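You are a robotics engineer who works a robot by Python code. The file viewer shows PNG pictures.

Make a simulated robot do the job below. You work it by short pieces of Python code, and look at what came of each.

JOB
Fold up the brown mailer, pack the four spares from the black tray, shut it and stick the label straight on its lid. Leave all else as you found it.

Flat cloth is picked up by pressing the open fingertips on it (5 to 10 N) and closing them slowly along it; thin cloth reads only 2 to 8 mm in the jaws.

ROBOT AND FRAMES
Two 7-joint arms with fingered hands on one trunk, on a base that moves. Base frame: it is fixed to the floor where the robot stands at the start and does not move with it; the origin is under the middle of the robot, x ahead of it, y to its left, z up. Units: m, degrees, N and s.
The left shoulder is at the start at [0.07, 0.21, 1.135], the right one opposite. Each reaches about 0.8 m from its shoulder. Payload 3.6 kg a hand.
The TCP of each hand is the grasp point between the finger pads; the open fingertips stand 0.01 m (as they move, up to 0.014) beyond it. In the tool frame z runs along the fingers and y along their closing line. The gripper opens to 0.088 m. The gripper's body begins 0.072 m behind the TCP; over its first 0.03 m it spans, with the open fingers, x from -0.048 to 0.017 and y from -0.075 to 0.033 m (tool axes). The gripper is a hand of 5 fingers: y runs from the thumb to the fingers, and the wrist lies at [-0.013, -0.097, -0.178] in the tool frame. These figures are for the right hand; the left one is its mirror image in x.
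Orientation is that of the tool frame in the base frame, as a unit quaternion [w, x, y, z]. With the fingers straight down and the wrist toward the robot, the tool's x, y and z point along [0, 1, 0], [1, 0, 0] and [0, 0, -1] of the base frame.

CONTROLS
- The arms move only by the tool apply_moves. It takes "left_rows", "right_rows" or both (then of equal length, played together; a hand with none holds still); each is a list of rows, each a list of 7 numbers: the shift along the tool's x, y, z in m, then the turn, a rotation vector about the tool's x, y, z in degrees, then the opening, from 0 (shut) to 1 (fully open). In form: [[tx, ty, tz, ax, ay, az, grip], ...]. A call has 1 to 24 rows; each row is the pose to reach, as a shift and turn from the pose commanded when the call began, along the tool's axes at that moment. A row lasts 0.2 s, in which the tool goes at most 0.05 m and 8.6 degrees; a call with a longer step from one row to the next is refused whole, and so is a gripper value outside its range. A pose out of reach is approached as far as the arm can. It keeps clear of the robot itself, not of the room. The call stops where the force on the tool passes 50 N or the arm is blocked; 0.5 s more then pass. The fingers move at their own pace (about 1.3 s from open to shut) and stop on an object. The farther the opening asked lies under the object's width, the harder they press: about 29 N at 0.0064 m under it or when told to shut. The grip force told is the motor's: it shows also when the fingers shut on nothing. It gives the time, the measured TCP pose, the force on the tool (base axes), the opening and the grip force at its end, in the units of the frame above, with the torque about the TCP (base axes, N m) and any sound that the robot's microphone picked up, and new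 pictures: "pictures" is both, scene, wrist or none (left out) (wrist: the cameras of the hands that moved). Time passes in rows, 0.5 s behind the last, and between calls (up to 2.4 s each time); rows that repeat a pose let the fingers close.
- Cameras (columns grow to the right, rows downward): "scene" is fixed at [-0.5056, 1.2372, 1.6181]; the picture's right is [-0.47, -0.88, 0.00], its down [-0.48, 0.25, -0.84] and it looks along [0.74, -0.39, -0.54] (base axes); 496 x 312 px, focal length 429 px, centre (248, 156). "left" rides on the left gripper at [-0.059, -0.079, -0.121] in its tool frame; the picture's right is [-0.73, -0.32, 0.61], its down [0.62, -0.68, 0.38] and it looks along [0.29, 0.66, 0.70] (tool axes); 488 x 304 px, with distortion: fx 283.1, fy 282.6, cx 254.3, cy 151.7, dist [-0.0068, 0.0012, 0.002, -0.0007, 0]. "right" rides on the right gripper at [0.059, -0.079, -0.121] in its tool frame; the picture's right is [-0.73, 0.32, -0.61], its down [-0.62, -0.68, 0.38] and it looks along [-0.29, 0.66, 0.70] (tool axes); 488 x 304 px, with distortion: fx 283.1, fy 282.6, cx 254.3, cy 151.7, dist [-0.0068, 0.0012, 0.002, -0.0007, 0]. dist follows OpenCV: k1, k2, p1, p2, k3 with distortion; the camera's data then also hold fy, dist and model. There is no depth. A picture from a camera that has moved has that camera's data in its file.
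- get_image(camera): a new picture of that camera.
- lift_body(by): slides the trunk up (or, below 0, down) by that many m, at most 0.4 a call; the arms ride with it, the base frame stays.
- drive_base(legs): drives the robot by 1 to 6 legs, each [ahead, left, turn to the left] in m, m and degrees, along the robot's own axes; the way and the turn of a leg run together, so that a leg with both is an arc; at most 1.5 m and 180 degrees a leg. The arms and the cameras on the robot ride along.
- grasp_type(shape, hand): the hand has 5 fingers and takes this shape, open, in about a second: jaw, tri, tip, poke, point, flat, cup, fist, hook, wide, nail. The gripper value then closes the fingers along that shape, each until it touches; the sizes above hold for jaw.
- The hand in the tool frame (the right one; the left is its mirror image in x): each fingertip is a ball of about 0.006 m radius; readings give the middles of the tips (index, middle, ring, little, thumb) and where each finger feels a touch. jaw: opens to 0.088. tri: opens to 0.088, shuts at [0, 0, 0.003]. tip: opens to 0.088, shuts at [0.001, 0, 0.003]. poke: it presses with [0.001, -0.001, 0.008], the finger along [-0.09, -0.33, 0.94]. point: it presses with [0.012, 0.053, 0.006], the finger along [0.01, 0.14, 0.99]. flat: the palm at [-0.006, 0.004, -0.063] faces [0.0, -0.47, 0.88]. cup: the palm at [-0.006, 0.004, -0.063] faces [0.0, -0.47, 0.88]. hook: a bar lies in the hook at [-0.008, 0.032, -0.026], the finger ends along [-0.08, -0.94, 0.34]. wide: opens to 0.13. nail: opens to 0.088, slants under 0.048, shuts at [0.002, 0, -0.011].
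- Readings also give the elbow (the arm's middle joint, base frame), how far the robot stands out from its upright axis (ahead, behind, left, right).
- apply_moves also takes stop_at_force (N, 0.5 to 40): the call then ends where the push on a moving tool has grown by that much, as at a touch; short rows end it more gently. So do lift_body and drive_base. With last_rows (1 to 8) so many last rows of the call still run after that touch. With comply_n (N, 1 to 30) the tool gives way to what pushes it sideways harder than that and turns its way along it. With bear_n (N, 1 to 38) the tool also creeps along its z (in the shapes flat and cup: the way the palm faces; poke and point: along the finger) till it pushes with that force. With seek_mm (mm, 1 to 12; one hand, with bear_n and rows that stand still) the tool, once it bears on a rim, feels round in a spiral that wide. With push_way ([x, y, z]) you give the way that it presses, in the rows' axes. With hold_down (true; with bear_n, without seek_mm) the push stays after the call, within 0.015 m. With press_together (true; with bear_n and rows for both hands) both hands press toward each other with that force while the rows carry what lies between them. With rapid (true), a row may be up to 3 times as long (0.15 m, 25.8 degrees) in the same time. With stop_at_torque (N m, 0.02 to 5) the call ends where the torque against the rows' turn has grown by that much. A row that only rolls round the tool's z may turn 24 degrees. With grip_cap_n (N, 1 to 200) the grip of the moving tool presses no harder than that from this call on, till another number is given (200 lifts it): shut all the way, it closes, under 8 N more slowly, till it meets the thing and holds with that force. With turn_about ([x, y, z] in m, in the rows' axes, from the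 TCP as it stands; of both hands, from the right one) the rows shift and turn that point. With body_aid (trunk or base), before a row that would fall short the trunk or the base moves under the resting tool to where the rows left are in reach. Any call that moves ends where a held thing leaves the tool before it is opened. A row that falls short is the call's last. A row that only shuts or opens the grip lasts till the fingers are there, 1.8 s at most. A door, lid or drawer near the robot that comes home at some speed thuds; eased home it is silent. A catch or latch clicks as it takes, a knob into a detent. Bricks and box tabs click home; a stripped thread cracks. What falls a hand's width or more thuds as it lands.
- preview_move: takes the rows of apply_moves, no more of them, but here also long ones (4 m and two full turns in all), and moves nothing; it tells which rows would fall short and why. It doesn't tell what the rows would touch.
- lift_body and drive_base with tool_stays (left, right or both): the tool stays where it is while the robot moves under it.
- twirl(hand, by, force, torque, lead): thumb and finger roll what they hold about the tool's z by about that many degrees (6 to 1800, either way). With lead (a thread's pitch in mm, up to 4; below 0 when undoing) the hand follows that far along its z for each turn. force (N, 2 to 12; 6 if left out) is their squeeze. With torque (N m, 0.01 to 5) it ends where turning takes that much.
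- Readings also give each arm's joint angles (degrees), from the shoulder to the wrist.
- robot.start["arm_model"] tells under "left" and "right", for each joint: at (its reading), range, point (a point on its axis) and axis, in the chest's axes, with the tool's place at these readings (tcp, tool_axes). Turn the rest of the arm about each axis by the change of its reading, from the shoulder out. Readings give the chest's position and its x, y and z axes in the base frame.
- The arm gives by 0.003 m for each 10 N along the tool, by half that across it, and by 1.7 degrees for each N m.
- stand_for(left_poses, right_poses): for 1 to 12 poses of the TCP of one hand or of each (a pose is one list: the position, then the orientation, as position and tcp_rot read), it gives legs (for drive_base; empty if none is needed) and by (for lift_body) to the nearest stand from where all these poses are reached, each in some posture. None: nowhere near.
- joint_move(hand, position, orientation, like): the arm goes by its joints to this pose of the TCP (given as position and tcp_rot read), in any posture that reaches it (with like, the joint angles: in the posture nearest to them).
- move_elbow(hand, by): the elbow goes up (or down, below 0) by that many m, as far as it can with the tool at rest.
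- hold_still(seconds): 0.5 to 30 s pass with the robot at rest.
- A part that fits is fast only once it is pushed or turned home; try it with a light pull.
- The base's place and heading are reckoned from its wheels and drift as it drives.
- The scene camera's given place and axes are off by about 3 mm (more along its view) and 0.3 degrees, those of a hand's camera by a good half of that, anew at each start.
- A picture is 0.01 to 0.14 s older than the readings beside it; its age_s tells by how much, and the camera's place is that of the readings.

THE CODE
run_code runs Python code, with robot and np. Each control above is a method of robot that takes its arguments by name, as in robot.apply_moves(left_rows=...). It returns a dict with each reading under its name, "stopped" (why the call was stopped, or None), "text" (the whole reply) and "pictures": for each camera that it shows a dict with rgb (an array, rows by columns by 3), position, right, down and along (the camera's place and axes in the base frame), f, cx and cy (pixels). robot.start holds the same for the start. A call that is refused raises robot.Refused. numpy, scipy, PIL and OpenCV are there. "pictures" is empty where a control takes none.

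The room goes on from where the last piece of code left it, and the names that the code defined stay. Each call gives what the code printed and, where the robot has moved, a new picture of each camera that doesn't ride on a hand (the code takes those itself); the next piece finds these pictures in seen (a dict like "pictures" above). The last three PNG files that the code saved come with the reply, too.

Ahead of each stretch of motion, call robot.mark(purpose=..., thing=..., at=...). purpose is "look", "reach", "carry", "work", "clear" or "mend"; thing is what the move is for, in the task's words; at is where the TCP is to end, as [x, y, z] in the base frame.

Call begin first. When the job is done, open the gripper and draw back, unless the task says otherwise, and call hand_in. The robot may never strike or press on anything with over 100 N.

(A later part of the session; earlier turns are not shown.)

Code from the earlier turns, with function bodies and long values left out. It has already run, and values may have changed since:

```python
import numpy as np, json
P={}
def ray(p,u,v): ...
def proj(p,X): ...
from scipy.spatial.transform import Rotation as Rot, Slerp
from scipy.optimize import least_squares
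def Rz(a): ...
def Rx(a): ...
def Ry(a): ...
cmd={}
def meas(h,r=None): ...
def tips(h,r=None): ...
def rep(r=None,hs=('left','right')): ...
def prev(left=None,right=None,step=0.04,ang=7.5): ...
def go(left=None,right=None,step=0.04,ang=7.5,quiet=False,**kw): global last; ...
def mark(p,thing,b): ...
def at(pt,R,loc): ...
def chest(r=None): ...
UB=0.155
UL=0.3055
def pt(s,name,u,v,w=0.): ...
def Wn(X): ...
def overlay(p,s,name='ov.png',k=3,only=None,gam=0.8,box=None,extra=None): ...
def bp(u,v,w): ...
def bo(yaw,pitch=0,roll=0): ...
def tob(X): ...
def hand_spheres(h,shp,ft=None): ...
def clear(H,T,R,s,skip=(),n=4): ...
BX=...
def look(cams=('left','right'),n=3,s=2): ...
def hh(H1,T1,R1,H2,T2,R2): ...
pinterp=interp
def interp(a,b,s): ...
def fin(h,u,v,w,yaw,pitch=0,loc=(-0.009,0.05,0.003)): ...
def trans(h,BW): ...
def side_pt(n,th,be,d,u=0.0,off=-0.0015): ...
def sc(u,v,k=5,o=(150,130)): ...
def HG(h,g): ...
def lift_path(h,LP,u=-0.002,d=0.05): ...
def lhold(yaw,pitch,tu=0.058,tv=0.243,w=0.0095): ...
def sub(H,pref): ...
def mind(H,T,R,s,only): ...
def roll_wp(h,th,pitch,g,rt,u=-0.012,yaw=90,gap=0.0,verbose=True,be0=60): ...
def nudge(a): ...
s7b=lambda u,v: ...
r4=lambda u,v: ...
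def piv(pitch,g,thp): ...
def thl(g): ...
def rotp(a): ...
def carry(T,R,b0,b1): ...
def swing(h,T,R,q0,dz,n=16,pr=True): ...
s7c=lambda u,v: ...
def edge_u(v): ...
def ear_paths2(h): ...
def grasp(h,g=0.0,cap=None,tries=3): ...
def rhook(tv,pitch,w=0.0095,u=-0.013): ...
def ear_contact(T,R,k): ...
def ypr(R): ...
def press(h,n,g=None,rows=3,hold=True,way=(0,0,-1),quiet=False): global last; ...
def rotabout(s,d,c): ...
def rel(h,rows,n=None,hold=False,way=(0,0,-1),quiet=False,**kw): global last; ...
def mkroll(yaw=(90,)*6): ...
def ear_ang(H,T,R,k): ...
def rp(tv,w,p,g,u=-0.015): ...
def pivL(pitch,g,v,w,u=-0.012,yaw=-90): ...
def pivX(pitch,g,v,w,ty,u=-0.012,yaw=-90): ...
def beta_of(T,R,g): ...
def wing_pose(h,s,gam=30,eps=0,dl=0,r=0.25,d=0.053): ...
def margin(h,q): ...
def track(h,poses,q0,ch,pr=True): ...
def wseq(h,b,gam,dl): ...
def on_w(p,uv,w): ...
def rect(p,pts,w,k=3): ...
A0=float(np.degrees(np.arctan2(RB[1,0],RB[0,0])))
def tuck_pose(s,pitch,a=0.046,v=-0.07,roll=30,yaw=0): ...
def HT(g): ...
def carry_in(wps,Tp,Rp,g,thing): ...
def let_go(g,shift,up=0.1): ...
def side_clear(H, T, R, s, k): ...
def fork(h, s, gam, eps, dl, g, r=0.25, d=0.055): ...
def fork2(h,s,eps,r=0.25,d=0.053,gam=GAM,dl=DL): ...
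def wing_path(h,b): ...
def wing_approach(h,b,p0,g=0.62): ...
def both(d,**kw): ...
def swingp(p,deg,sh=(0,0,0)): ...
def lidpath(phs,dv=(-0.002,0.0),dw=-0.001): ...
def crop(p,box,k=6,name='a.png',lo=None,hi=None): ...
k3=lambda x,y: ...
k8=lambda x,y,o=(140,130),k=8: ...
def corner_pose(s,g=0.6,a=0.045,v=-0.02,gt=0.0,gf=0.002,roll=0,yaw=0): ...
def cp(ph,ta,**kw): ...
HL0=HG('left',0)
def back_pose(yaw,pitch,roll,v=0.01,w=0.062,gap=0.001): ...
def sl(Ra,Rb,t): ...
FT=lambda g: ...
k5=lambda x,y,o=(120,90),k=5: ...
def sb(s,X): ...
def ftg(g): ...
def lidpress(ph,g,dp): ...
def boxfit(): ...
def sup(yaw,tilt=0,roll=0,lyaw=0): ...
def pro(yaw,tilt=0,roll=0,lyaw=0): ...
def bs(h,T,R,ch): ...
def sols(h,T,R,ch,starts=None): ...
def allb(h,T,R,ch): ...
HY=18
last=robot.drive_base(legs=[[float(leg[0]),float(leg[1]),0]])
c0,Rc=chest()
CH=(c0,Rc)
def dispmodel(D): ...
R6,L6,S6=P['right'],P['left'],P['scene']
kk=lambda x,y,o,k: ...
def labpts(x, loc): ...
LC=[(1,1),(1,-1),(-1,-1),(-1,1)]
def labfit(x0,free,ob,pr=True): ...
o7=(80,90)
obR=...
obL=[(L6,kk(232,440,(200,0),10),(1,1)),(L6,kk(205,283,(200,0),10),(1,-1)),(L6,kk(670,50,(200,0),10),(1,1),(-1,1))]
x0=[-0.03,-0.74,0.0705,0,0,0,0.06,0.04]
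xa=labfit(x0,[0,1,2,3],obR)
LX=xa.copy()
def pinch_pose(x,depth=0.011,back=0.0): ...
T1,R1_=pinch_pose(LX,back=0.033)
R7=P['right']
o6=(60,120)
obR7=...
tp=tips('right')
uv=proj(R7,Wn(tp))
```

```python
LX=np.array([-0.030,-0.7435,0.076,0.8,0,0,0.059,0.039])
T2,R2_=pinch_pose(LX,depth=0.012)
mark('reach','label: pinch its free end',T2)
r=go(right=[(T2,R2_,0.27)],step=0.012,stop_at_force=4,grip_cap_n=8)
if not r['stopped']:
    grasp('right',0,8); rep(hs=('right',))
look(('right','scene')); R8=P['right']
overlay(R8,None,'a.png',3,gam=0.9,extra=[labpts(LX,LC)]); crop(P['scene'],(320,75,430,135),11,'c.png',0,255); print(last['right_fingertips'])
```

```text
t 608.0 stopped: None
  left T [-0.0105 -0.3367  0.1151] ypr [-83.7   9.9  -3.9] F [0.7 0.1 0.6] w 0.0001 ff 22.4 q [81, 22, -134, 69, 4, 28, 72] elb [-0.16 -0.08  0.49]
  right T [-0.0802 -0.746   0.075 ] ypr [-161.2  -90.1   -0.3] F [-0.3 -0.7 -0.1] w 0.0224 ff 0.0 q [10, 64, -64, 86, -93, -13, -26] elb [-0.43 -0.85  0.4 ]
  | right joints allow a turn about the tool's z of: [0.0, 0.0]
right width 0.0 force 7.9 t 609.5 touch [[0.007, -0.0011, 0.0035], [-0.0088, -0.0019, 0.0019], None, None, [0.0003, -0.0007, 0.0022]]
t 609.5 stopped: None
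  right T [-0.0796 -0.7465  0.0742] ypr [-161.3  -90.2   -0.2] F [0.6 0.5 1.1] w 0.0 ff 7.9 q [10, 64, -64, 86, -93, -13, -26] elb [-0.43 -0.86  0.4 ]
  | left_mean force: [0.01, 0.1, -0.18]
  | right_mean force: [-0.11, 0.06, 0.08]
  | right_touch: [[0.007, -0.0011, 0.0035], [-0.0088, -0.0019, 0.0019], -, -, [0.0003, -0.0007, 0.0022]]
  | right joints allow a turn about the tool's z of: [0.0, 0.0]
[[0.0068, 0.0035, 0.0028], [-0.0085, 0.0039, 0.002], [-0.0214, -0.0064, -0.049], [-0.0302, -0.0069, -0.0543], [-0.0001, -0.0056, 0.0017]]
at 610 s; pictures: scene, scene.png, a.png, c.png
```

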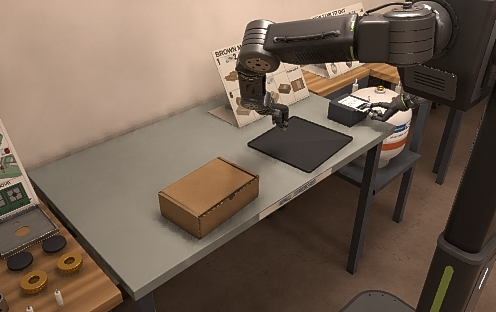

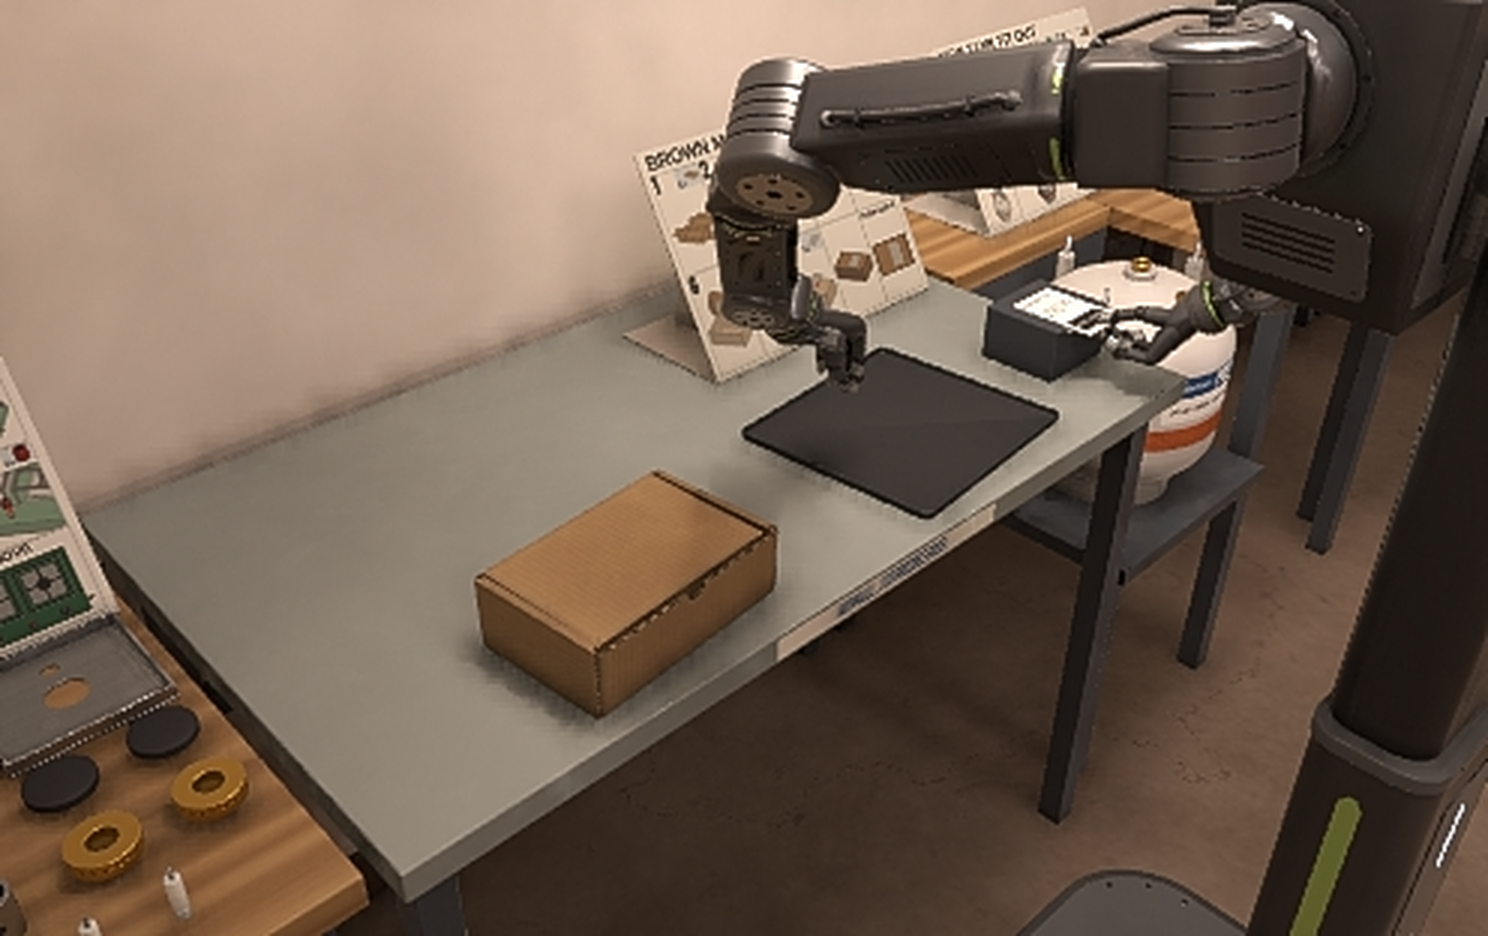

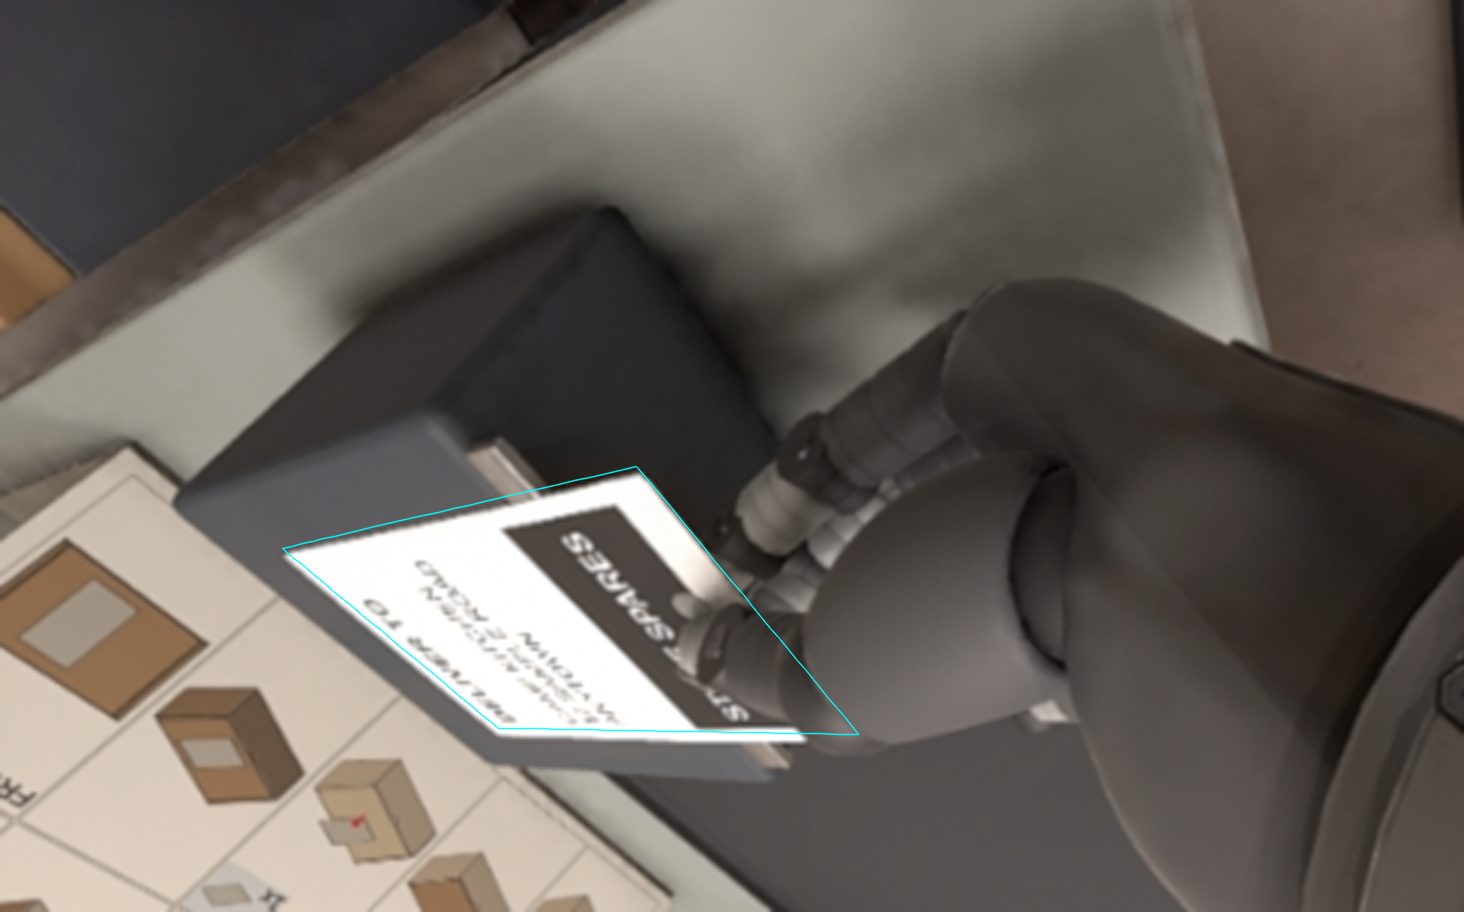

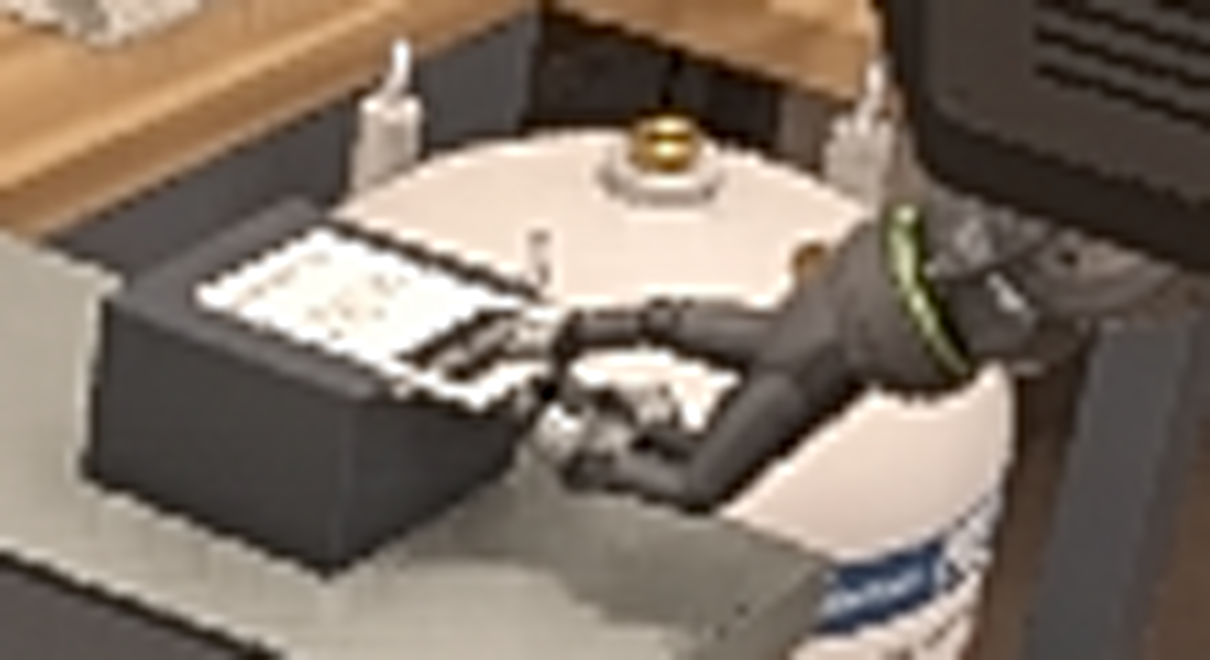

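```python
T,R=cmd['right']
mark('carry','label: draw it off the dispenser',T+[-0.035,0,0.03])
r=go(right=[(T+[-0.012,0,0.006],R,0,0.003),(T+[-0.035,0,0.03],R,0,0.008)],stop_at_force=7)
look(('right','scene')); R9=P['right']
overlay(R9,None,'a.png',3,gam=0.9); crop(P['scene'],(320,65,430,135),11,'c.png',0,255); print(last['right_fingertips'])
```

```text
t 612.5 stopped: None
  left T [-0.0105 -0.3363  0.1151] ypr [-83.7   9.9  -3.9] F [-0.6 -0.7 -0.6] w 0.0001 ff 22.0 q [81, 22, -134, 69, 4, 28, 72] elb [-0.16 -0.08  0.49]
  right T [-0.115  -0.7473  0.1052] ypr [-161.   -90.1   -0.3] F [-0.2  0.6 -0.3] w 0.0 ff 8.1 q [4, 73, -63, 97, -80, -18, -36] elb [-0.44 -0.88  0.44]
  | right_touch: [[0.0067, -0.0019, 0.0036], [-0.007, -0.0004, 0.0018], -, -, [-0.0007, -0.0003, 0.0018]]
  | right joints allow a turn about the tool's z of: [0.0, 0.0]
[[0.0068, 0.0035, 0.0028], [-0.0072, 0.0039, 0.0033], [-0.0215, -0.0052, -0.054], [-0.0314, -0.0049, -0.0598], [0.0003, -0.0045, 0.0017]]
at 613 s; pictures: scene, scene.png, a.png, c.png
```

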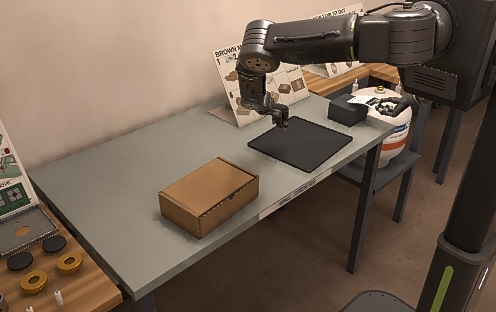

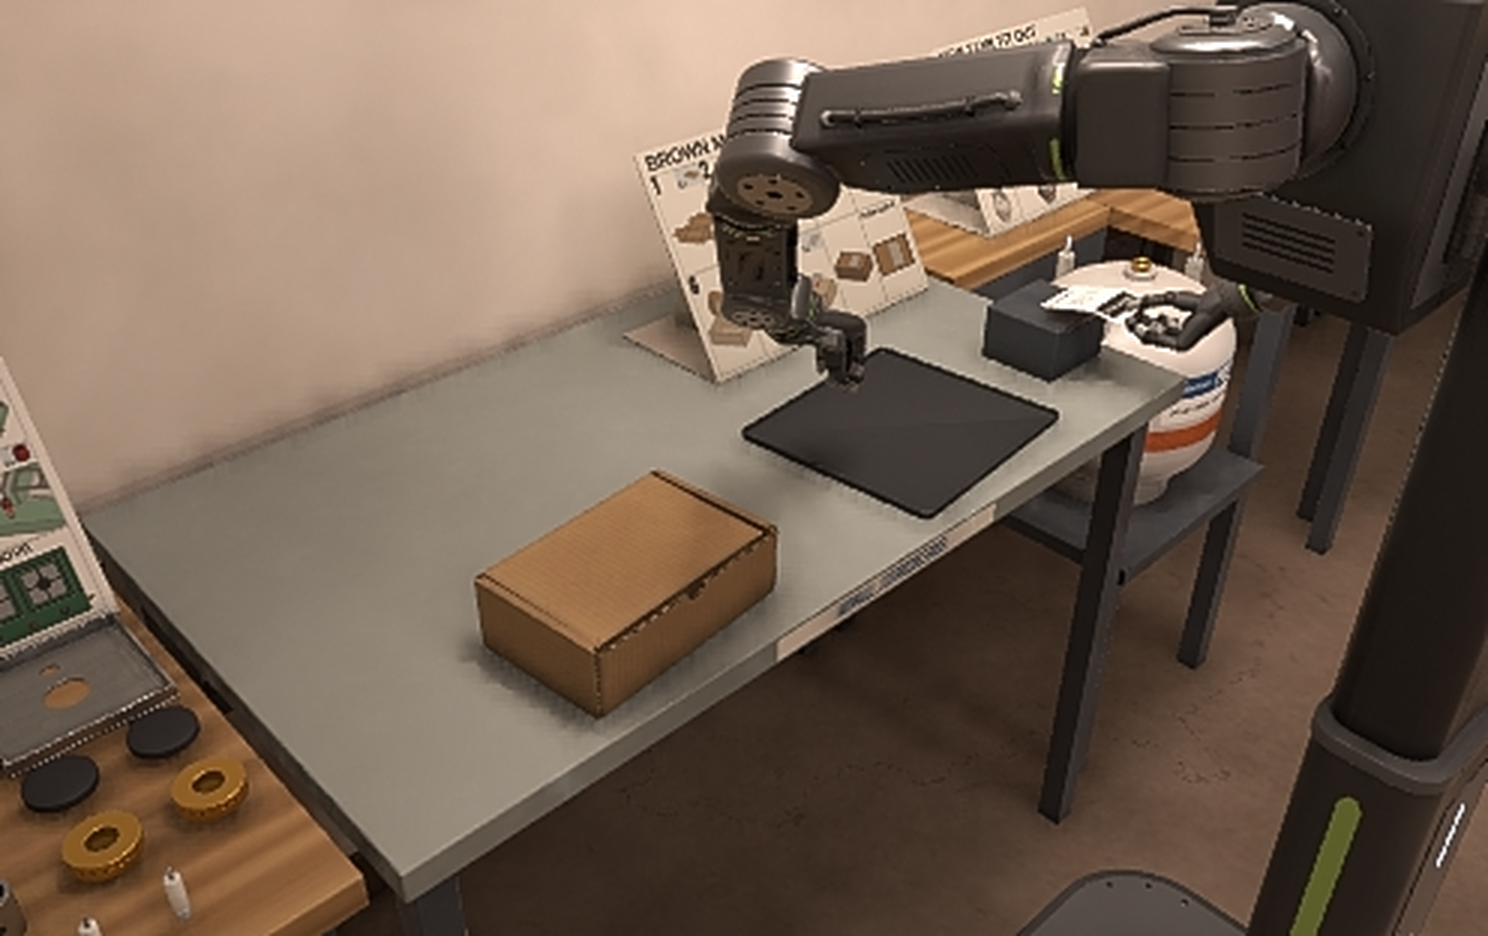

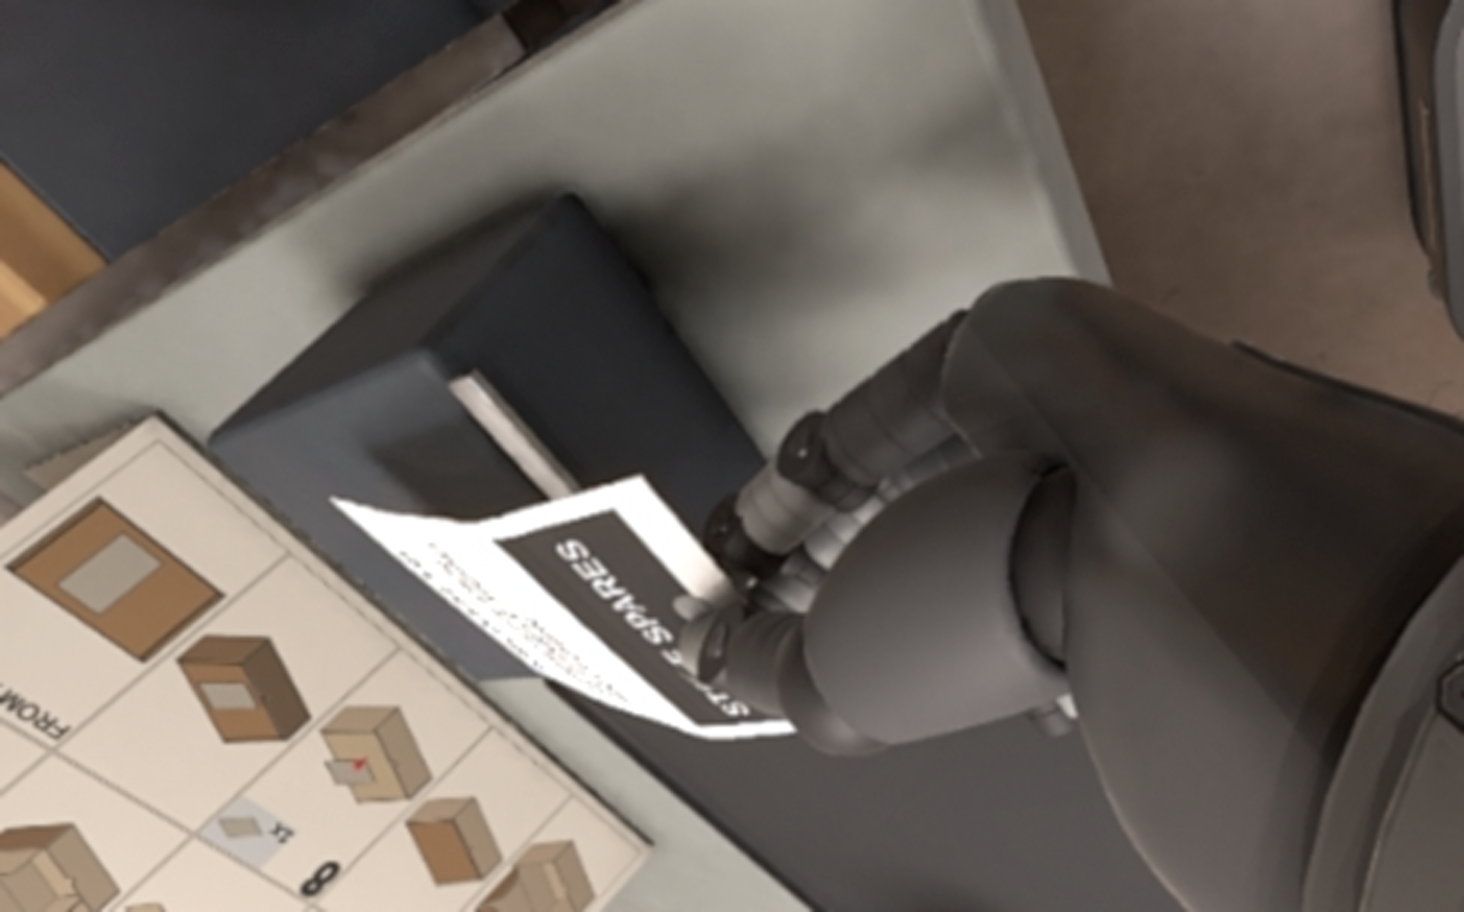

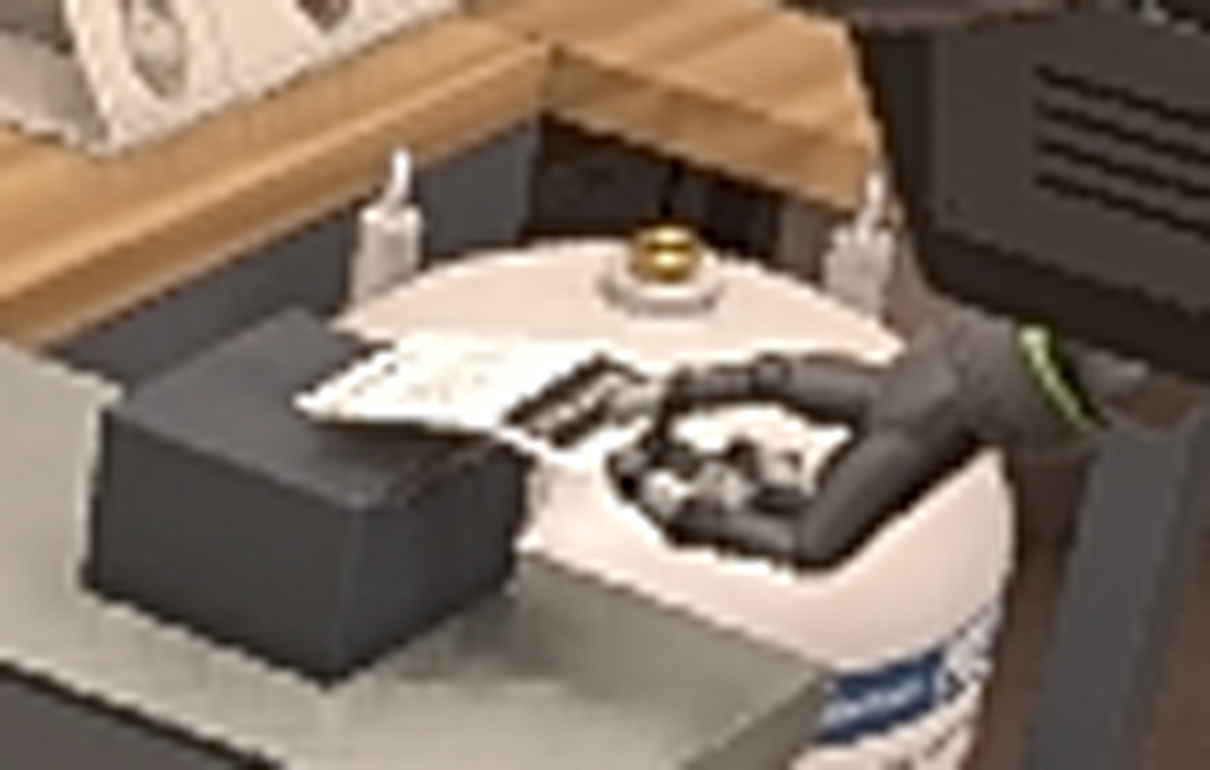

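```python
crop(R9,(100,145,280,260),8,'a.png',0,255); crop(R8,(85,145,280,260),7,'b.png',0,255)
```

```text
at 613 s; pictures: a.png, b.png
```

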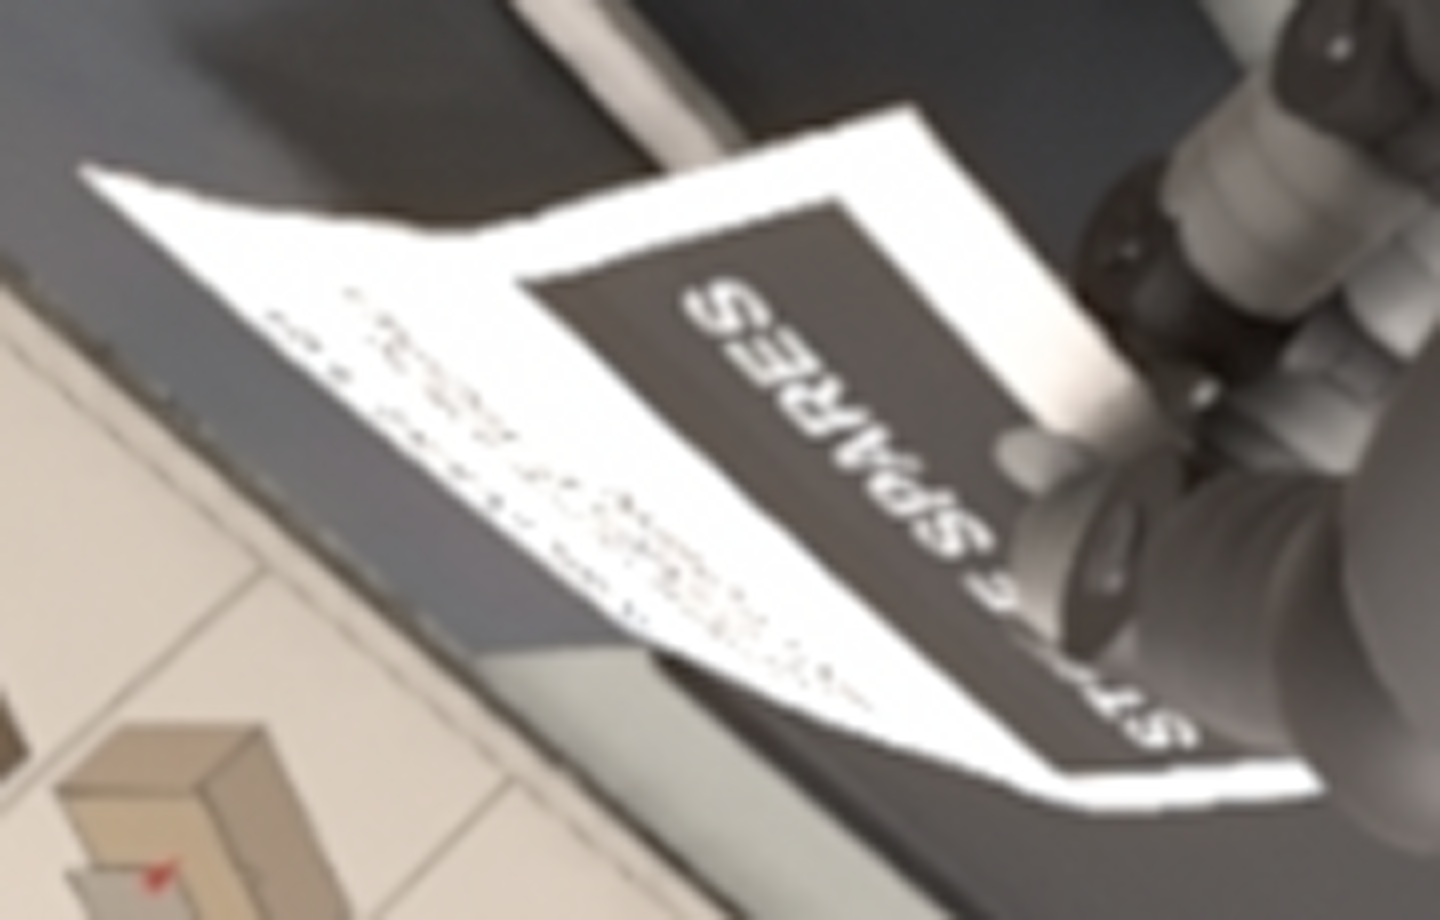

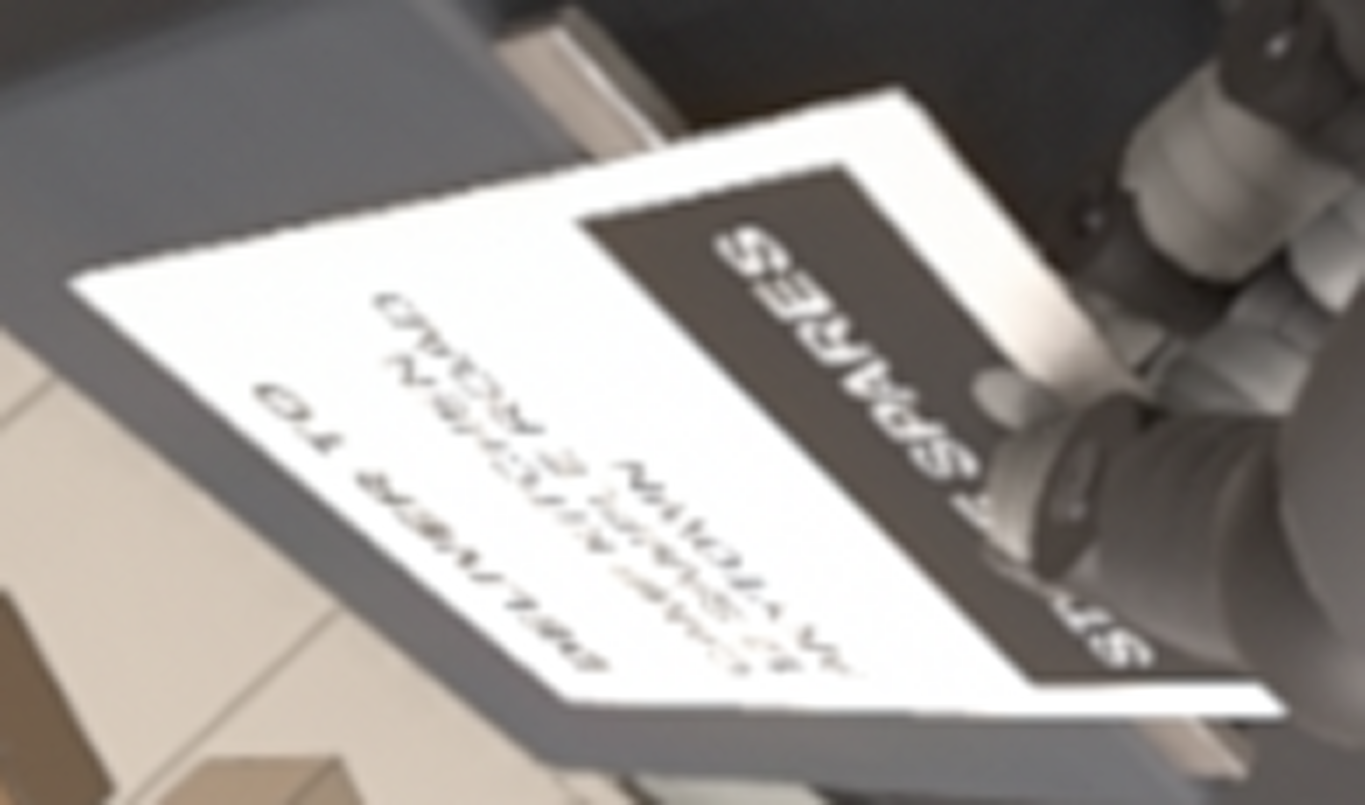

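```python
LL,LWd=0.118,0.078
def strip(x,s,b):
    # x: near-edge centre (3), yaw, pitch(nose down), roll, a1, a2 ; s 0..1 along, b -1..1 across
    R=Rz(x[3])@Ry(x[4])@Rx(x[5]); p=np.zeros(3); ang=[0,x[6],x[6]+x[7]]
    for i in range(3):
        l=np.clip(s-i/3,0,1/3)*LL; p=p+Ry(ang[i])@np.array([l,0,0])
    return np.array(x[:3])+R@(p+[0,b*LWd/2,0])
def stripfit(x0,free,ob,prior=None):
    x0=np.array(x0,float); sc_=np.array([.001,.001,.001,1,1,1,1,1])
    def f(y):
        x=x0.copy(); x[free]=y*sc_[free]; e=[]
        for o in ob:
            p,uv=o[:2]; X=np.array([strip(x,*q) for q in o[2:]])
            if len(X)==1: e+=list(proj(p,Wn(X))[0]-uv)
            else:
                oo,d=ray(p,*uv); A,B=Wn(X); nn=np.cross(A-oo,B-oo); e.append(d@nn/np.linalg.norm(nn)*p['f'])
        if prior: e+=prior(x)
        return np.array(e)
    r=least_squares(f,x0[free]/sc_[free]); x=x0.copy(); x[free]=r.x*sc_[free]; print(x.round(4).tolist(),'res',r.fun.round(1)); return x
def outline(x): return np.array([strip(x,s,b) for s,b in [(0,-1),(1/3,-1),(2/3,-1),(1,-1),(1,1),(2/3,1),(1/3,1),(0,1)]])
o8=(100,145); K=lambda x,y:kk(x,y,o8,8)
ob9=[(R9,K(912,103),(0,-1)),(R9,K(75,165),(1,-1)),(R9,K(1075,303),(0,-1),(0,1)),(R9,K(540,215),(0,-1),(1/3,-1)),(R9,K(1320,792),(0,1),(1/3,1)),(R9,K(1140,810),(0,1),(1/3,1)),
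(R9,K(400,230),(1/3,-1),(2/3,-1)),(R9,K(260,211),(1/3,-1),(2/3,-1)),(R9,K(1000,787),(1/3,1),(2/3,1)),(R9,K(860,738),(1/3,1),(2/3,1)),(R9,K(700,672),(2/3,1),(1,1)),(R9,K(600,618),(1,-1),(1,1)),
(R9,K(835,196),(0.081,-0.85)),(R9,K(515,280),(0.345,-0.85)),(R9,K(1068,773),(0.345,0.86))]
T,R=meas('right'); pc=T+R@np.array([0,-0.001,0.0025])
x9=stripfit([pc[0]-0.012,pc[1],pc[2],1,0,0,15,5],list(range(8)),ob9)
print('pinch',pc.round(4),'in seg1',((pc-x9[:3])@(Rz(x9[3])@Ry(x9[4])@Rx(x9[5]))).round(4)); print(outline(x9).round(4))
o7b=(85,145); K8=lambda x,y:kk(x,y,o7b,7)
ob8=[(R8,K8(902,87),(0,-1)),(R8,K8(66,281),(1,-1)),(R8,K8(570,700),(1,1)),(R8,K8(1075,312),(0,-1),(0,1)),(R8,K8(1280,716),(0,1),(1/3,1)),(R8,K8(845,162),(0.081,-0.85)),(R8,K8(575,220),(0.345,-0.85)),(R8,K8(1032,685),(0.345,0.86))]
x8=stripfit([-0.089,-0.743,0.076,1,0,0,0,0],list(range(6)),ob8)
T8,R8r=meas('right',R8['r']); pc8=T8+R8r@np.array([0,-0.001,0.0025]); print('pinch in seg1',((pc8-x8[:3])@(Rz(x8[3])@Ry(x8[4])@Rx(x8[5]))).round(4))
overlay(R9,None,'a.png',5,extra=[outline(x9)],box=(90,130,290,270))
```

```text
[-0.1265, -0.7436, 0.1068, 0.9435, -4.3236, -2.5486, 15.97, 5.4455] res [-1.   0.  -0.3  0.9  0.7 -0.9  0.8  0.  -0.6  0.6 -0.7  0.1 -0.5  0.8
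  1.2  0.5  0.1  0.3 -1.3  0.4]
pinch [-0.1126 -0.7465  0.1062] in seg1 [ 0.0138 -0.003  -0.0018]
[[-0.126  -0.7826  0.1085]
 [-0.0868 -0.782   0.1115]
 [-0.0483 -0.7818  0.1036]
 [-0.0107 -0.7818  0.092 ]
 [-0.0117 -0.7039  0.0886]
 [-0.0493 -0.7039  0.1001]
 [-0.0878 -0.704   0.108 ]
 [-0.127  -0.7047  0.1051]]
[-0.0903, -0.7441, 0.0777, 1.113, -0.002, 0.4453, 0.0, 0.0] res [-0.8 -0.1 -0.1 -0.3  0.1  0.3  0.8  0.3  0.4  0.6  0.2  0.2 -0.4 -0.4]
pinch in seg1 [ 0.0131 -0.0019 -0.0025]
at 613 s; pictures: a.png
```

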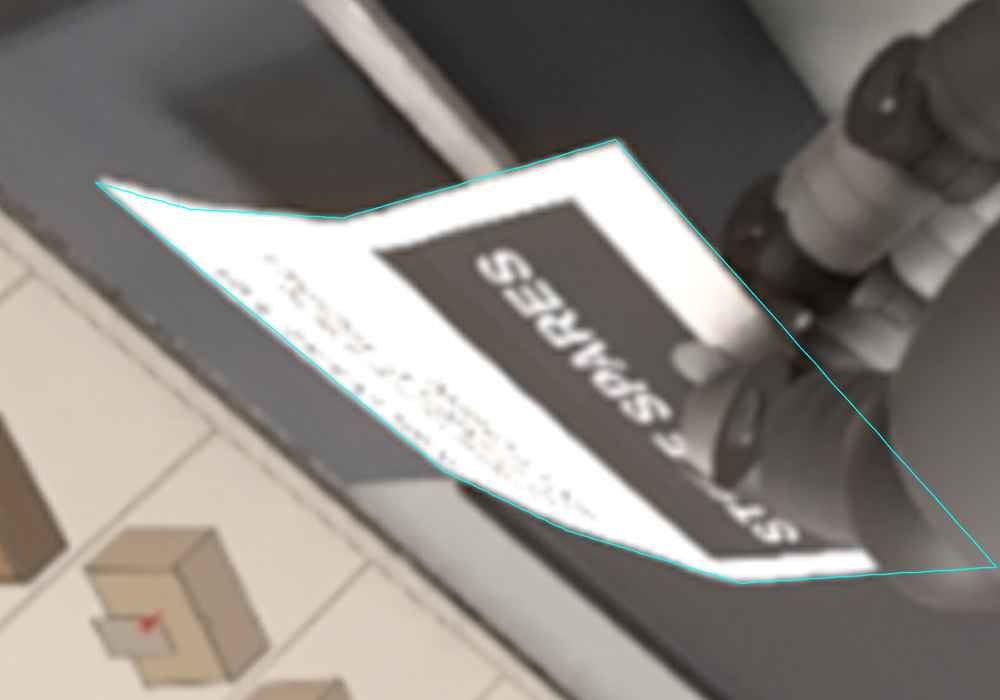

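```python
T,R=meas('right'); RS1=Rz(x9[3])@Ry(x9[4])@Rx(x9[5]); LT=(R.T@(x9[:3]-T),R.T@RS1); A12=(x9[6],x9[7])
def lab_now(T,R,a=None):
    a=a or A12; Rs=R@LT[1]; e=Rot.from_matrix(Rs).as_euler('ZYX',degrees=True); return np.array(list(T+R@LT[0])+list(e)+list(a))
def hand_for(far,yaw,p1,a1,a2,roll=0):
    x=np.array([0,0,0,yaw,p1,roll,a1,a2],float); x[:3]=np.array(far)-strip(x,1,0)
    Rs=Rz(yaw)@Ry(p1)@Rx(roll); R=Rs@LT[1].T; return x[:3]-R@LT[0],R,x
UC=(UB+UL)/2
def lidp(s,a,b=0,h=0): return pt(s,'lid',UC-a,b,-0.003-h)
FAR=lidp(BX,LL/2); print('far',tob(FAR))
HTm=hand_spheres('right','jaw',np.array(last['right_fingertips']))
Th,Rh,xh=hand_for(FAR+[0,0,0.018],BX['yaw'],4,*A12)
for p1,p2 in ((20,26),(24,26),(28,24),(32,20)):
    Tf,Rf,xf=hand_for(FAR,BX['yaw'],p1,p2-p1,-2.5-p2)
    print(p1,p2,tob(Tf).round(4),clear(HTm,Tf,Rf,BX,n=2),clear(HT(0.15),Tf,Rf,BX,n=1))
Tf,Rf,xf=hand_for(FAR,BX['yaw'],24,2,-28.5)
print('hover',Th.round(3))
for st in ((-0.477,0.03),(-0.457,0.06),(-0.44,0.03),(-0.457,0.12)):
    d=np.array([st[0],st[1],c0[2]])-c0; print(st)
    Tsw=Th-d+[-0.01,0,0.025]
    o=track('right',pinterp([cmd['right'],(cmd['right'][0]+[0,0.02,0.04],R),(Tsw,Rh),(Th-d,Rh),(Tf-d,Rf),(Tf-d+[-0.07,-0.02,0.01],Rf)],4),last['right_joint angles'],CH,pr=False)
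    for q,e,el in o[4::4]: print('   ',q.round().astype(int).tolist(),round(e,4),(el+d).round(2))
```

```text
far [6.08919348e-02 1.07123883e-18 7.84878640e-02]
20 26 [-0.041  -0.0038  0.1011] [(0.0055, 'front', 'f1_0.5', [-0.164, -0.003, 0.004]), (0.0068, 'lid', 'f1_0.5', [0.31, -0.003, -0.016])] [(0.0006, 'front', 'f1_0.5', [-0.159, -0.003, -0.0])]
24 26 [-0.0404 -0.0038  0.103 ] [(0.0091, 'front', 'f1_0.5', [-0.169, -0.003, 0.004]), (0.011, 'lid', 'f1_0.6', [0.301, -0.001, -0.021])] [(0.0041, 'front', 'f1_0.5', [-0.164, -0.003, -0.001])]
28 24 [-0.0403 -0.0038  0.1036] [(0.0119, 'front', 'f1_0.5', [-0.172, -0.003, 0.004]), (0.0137, 'lid', 'f1_0.6', [0.302, -0.001, -0.024])] [(0.0071, 'front', 'f1_0.5', [-0.167, -0.003, -0.002])]
32 20 [-0.0405 -0.0038  0.1028] [(0.0137, 'front', 'f1_0.5', [-0.174, -0.003, 0.003]), (0.0151, 'lid', 'f1_0.6', [0.303, -0.001, -0.025])] [(0.0093, 'front', 'f1_0.5', [-0.17, -0.003, -0.003])]
hover [-0.081 -0.008  0.126]
(-0.477, 0.03)
    [8, 78, -65, 108, -59, -20, -55] 0.0 [-0.4  -0.48  0.46]
    [27, 38, -85, 120, -12, -60, -106] 0.0 [-0.3  -0.35  0.32]
    [26, 37, -85, 114, -13, -56, -105] 0.0 [-0.3  -0.35  0.32]
    [35, 35, -86, 112, 19, -59, -114] 0.0 [-0.26 -0.34  0.33]
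    [28, 42, -88, 124, 9, -64, -108] 0.0 [-0.3  -0.37  0.33]
(-0.457, 0.06)
    [8, 78, -65, 108, -59, -20, -55] 0.0 [-0.38 -0.45  0.46]
    [23, 45, -85, 124, -15, -58, -105] 0.0 [-0.3  -0.35  0.33]
    [23, 43, -85, 118, -16, -54, -104] 0.0 [-0.3  -0.34  0.33]
    [33, 41, -86, 117, 17, -58, -113] 0.0 [-0.26 -0.34  0.34]
    [26, 48, -88, 128, 6, -61, -108] 0.0 [-0.3  -0.37  0.35]
(-0.44, 0.03)
    [8, 78, -65, 108, -59, -20, -55] 0.0 [-0.36 -0.48  0.46]
    [21, 39, -85, 124, -18, -63, -106] 0.0 [-0.29 -0.36  0.31]
    [21, 38, -85, 118, -19, -59, -105] 0.0 [-0.29 -0.35  0.31]
    [29, 36, -84, 117, 13, -63, -113] 0.0 [-0.25 -0.35  0.32]
    [21, 43, -87, 128, 2, -66, -108] 0.0 [-0.29 -0.37  0.32]
(-0.457, 0.12)
    [8, 78, -65, 108, -59, -20, -55] 0.0 [-0.38 -0.39  0.46]
    [23, 56, -84, 127, -16, -49, -102] 0.0 [-0.32 -0.33  0.37]
    [22, 53, -84, 120, -17, -46, -101] 0.0 [-0.32 -0.32  0.36]
    [36, 52, -89, 119, 19, -49, -114] 0.0 [-0.28 -0.32  0.38]
    [28, 60, -90, 130, 6, -51, -108] 0.0 [-0.32 -0.35  0.39]
at 613 s; pictures: none, as the robot has not moved
```

```python
ST=np.array([-0.477,0.05,c0[2]]); d=ST-c0
Tsw=Th-d+[-0.012,-0.005,0.022]
Rl=bo(-88,10,-5); Tl=bp(0.042,0.10,0.145)-d
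print('L',cmd['left'][0].round(3),Tl.round(3),'R',Tsw.round(3),'label/L gap',hh((outline(lab_now(Tsw,Rh)),np.zeros(8),['lab']*8),np.zeros(3),np.eye(3),HL0,Tl,Rl))
wr=[(cmd['right'][0]+[-0.003,0.02,0.035],R,0,0.015),(Tsw,Rh,0,0.03)]
wl=[(Tl,Rl,0)]
prev(left=wl,right=wr)
mark('carry','label to the lid',Tsw)
r=go(left=wl,right=wr)
hd=last['robot x, y, heading'][2]-A0; c0,Rc=chest(); leg=(Rz(-hd)@(ST-c0))[:2]; print('leg',leg)
look(('right','scene')); overlay(P['right'],None,'a.png',2,extra=[outline(lab_now(*meas('right')))])
```

```text
L [-0.011 -0.334  0.115] [-0.054 -0.321  0.145] R [-0.137 -0.437  0.148] label/L gap (0.0551, 'lab', 'f1_0.9')
13 rows; every row is in reach
left fingertips at the last pose, as now bent (base frame): [[0.483, 0.556, 0.964], [0.497, 0.561, 0.963], [0.51, 0.567, 0.964], [0.522, 0.574, 0.973], [0.49, 0.559, 0.966]]
right fingertips at the last pose, as now bent (base frame): [[0.446, 0.422, 0.964], [0.437, 0.433, 0.964], [0.387, 0.407, 0.981], [0.376, 0.412, 0.983], [0.442, 0.427, 0.973]]
t 616.5 stopped: None
  left T [-0.0537 -0.324   0.1443] ypr [-82.6  10.   -4.9] F [-0.1  0.4 -0.7] w 0.0001 ff 21.4 q [86, 31, -135, 87, -1, 20, 76] elb [-0.17 -0.04  0.51]
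  right T [-0.138  -0.4387  0.1476] ypr [-156.8  -83.3   -5.4] F [ 0.  -0.2  0.9] w 0.0 ff 7.7 q [24, 43, -84, 122, -14, -56, -106] elb [-0.36 -0.78  0.33]
  | right_touch: [[0.0067, -0.0007, 0.0041], [-0.008, 0.0003, 0.0028], -, -, [0.0, -0.0012, 0.0026]]
  | left joints allow a turn about the tool's z of: [290.0, -210.0]
  | right joints allow a turn about the tool's z of: [340.0, -100.0]
leg [0.03423858 0.42668518]
at 616 s; pictures: scene, right.png, scene.png, a.png
```

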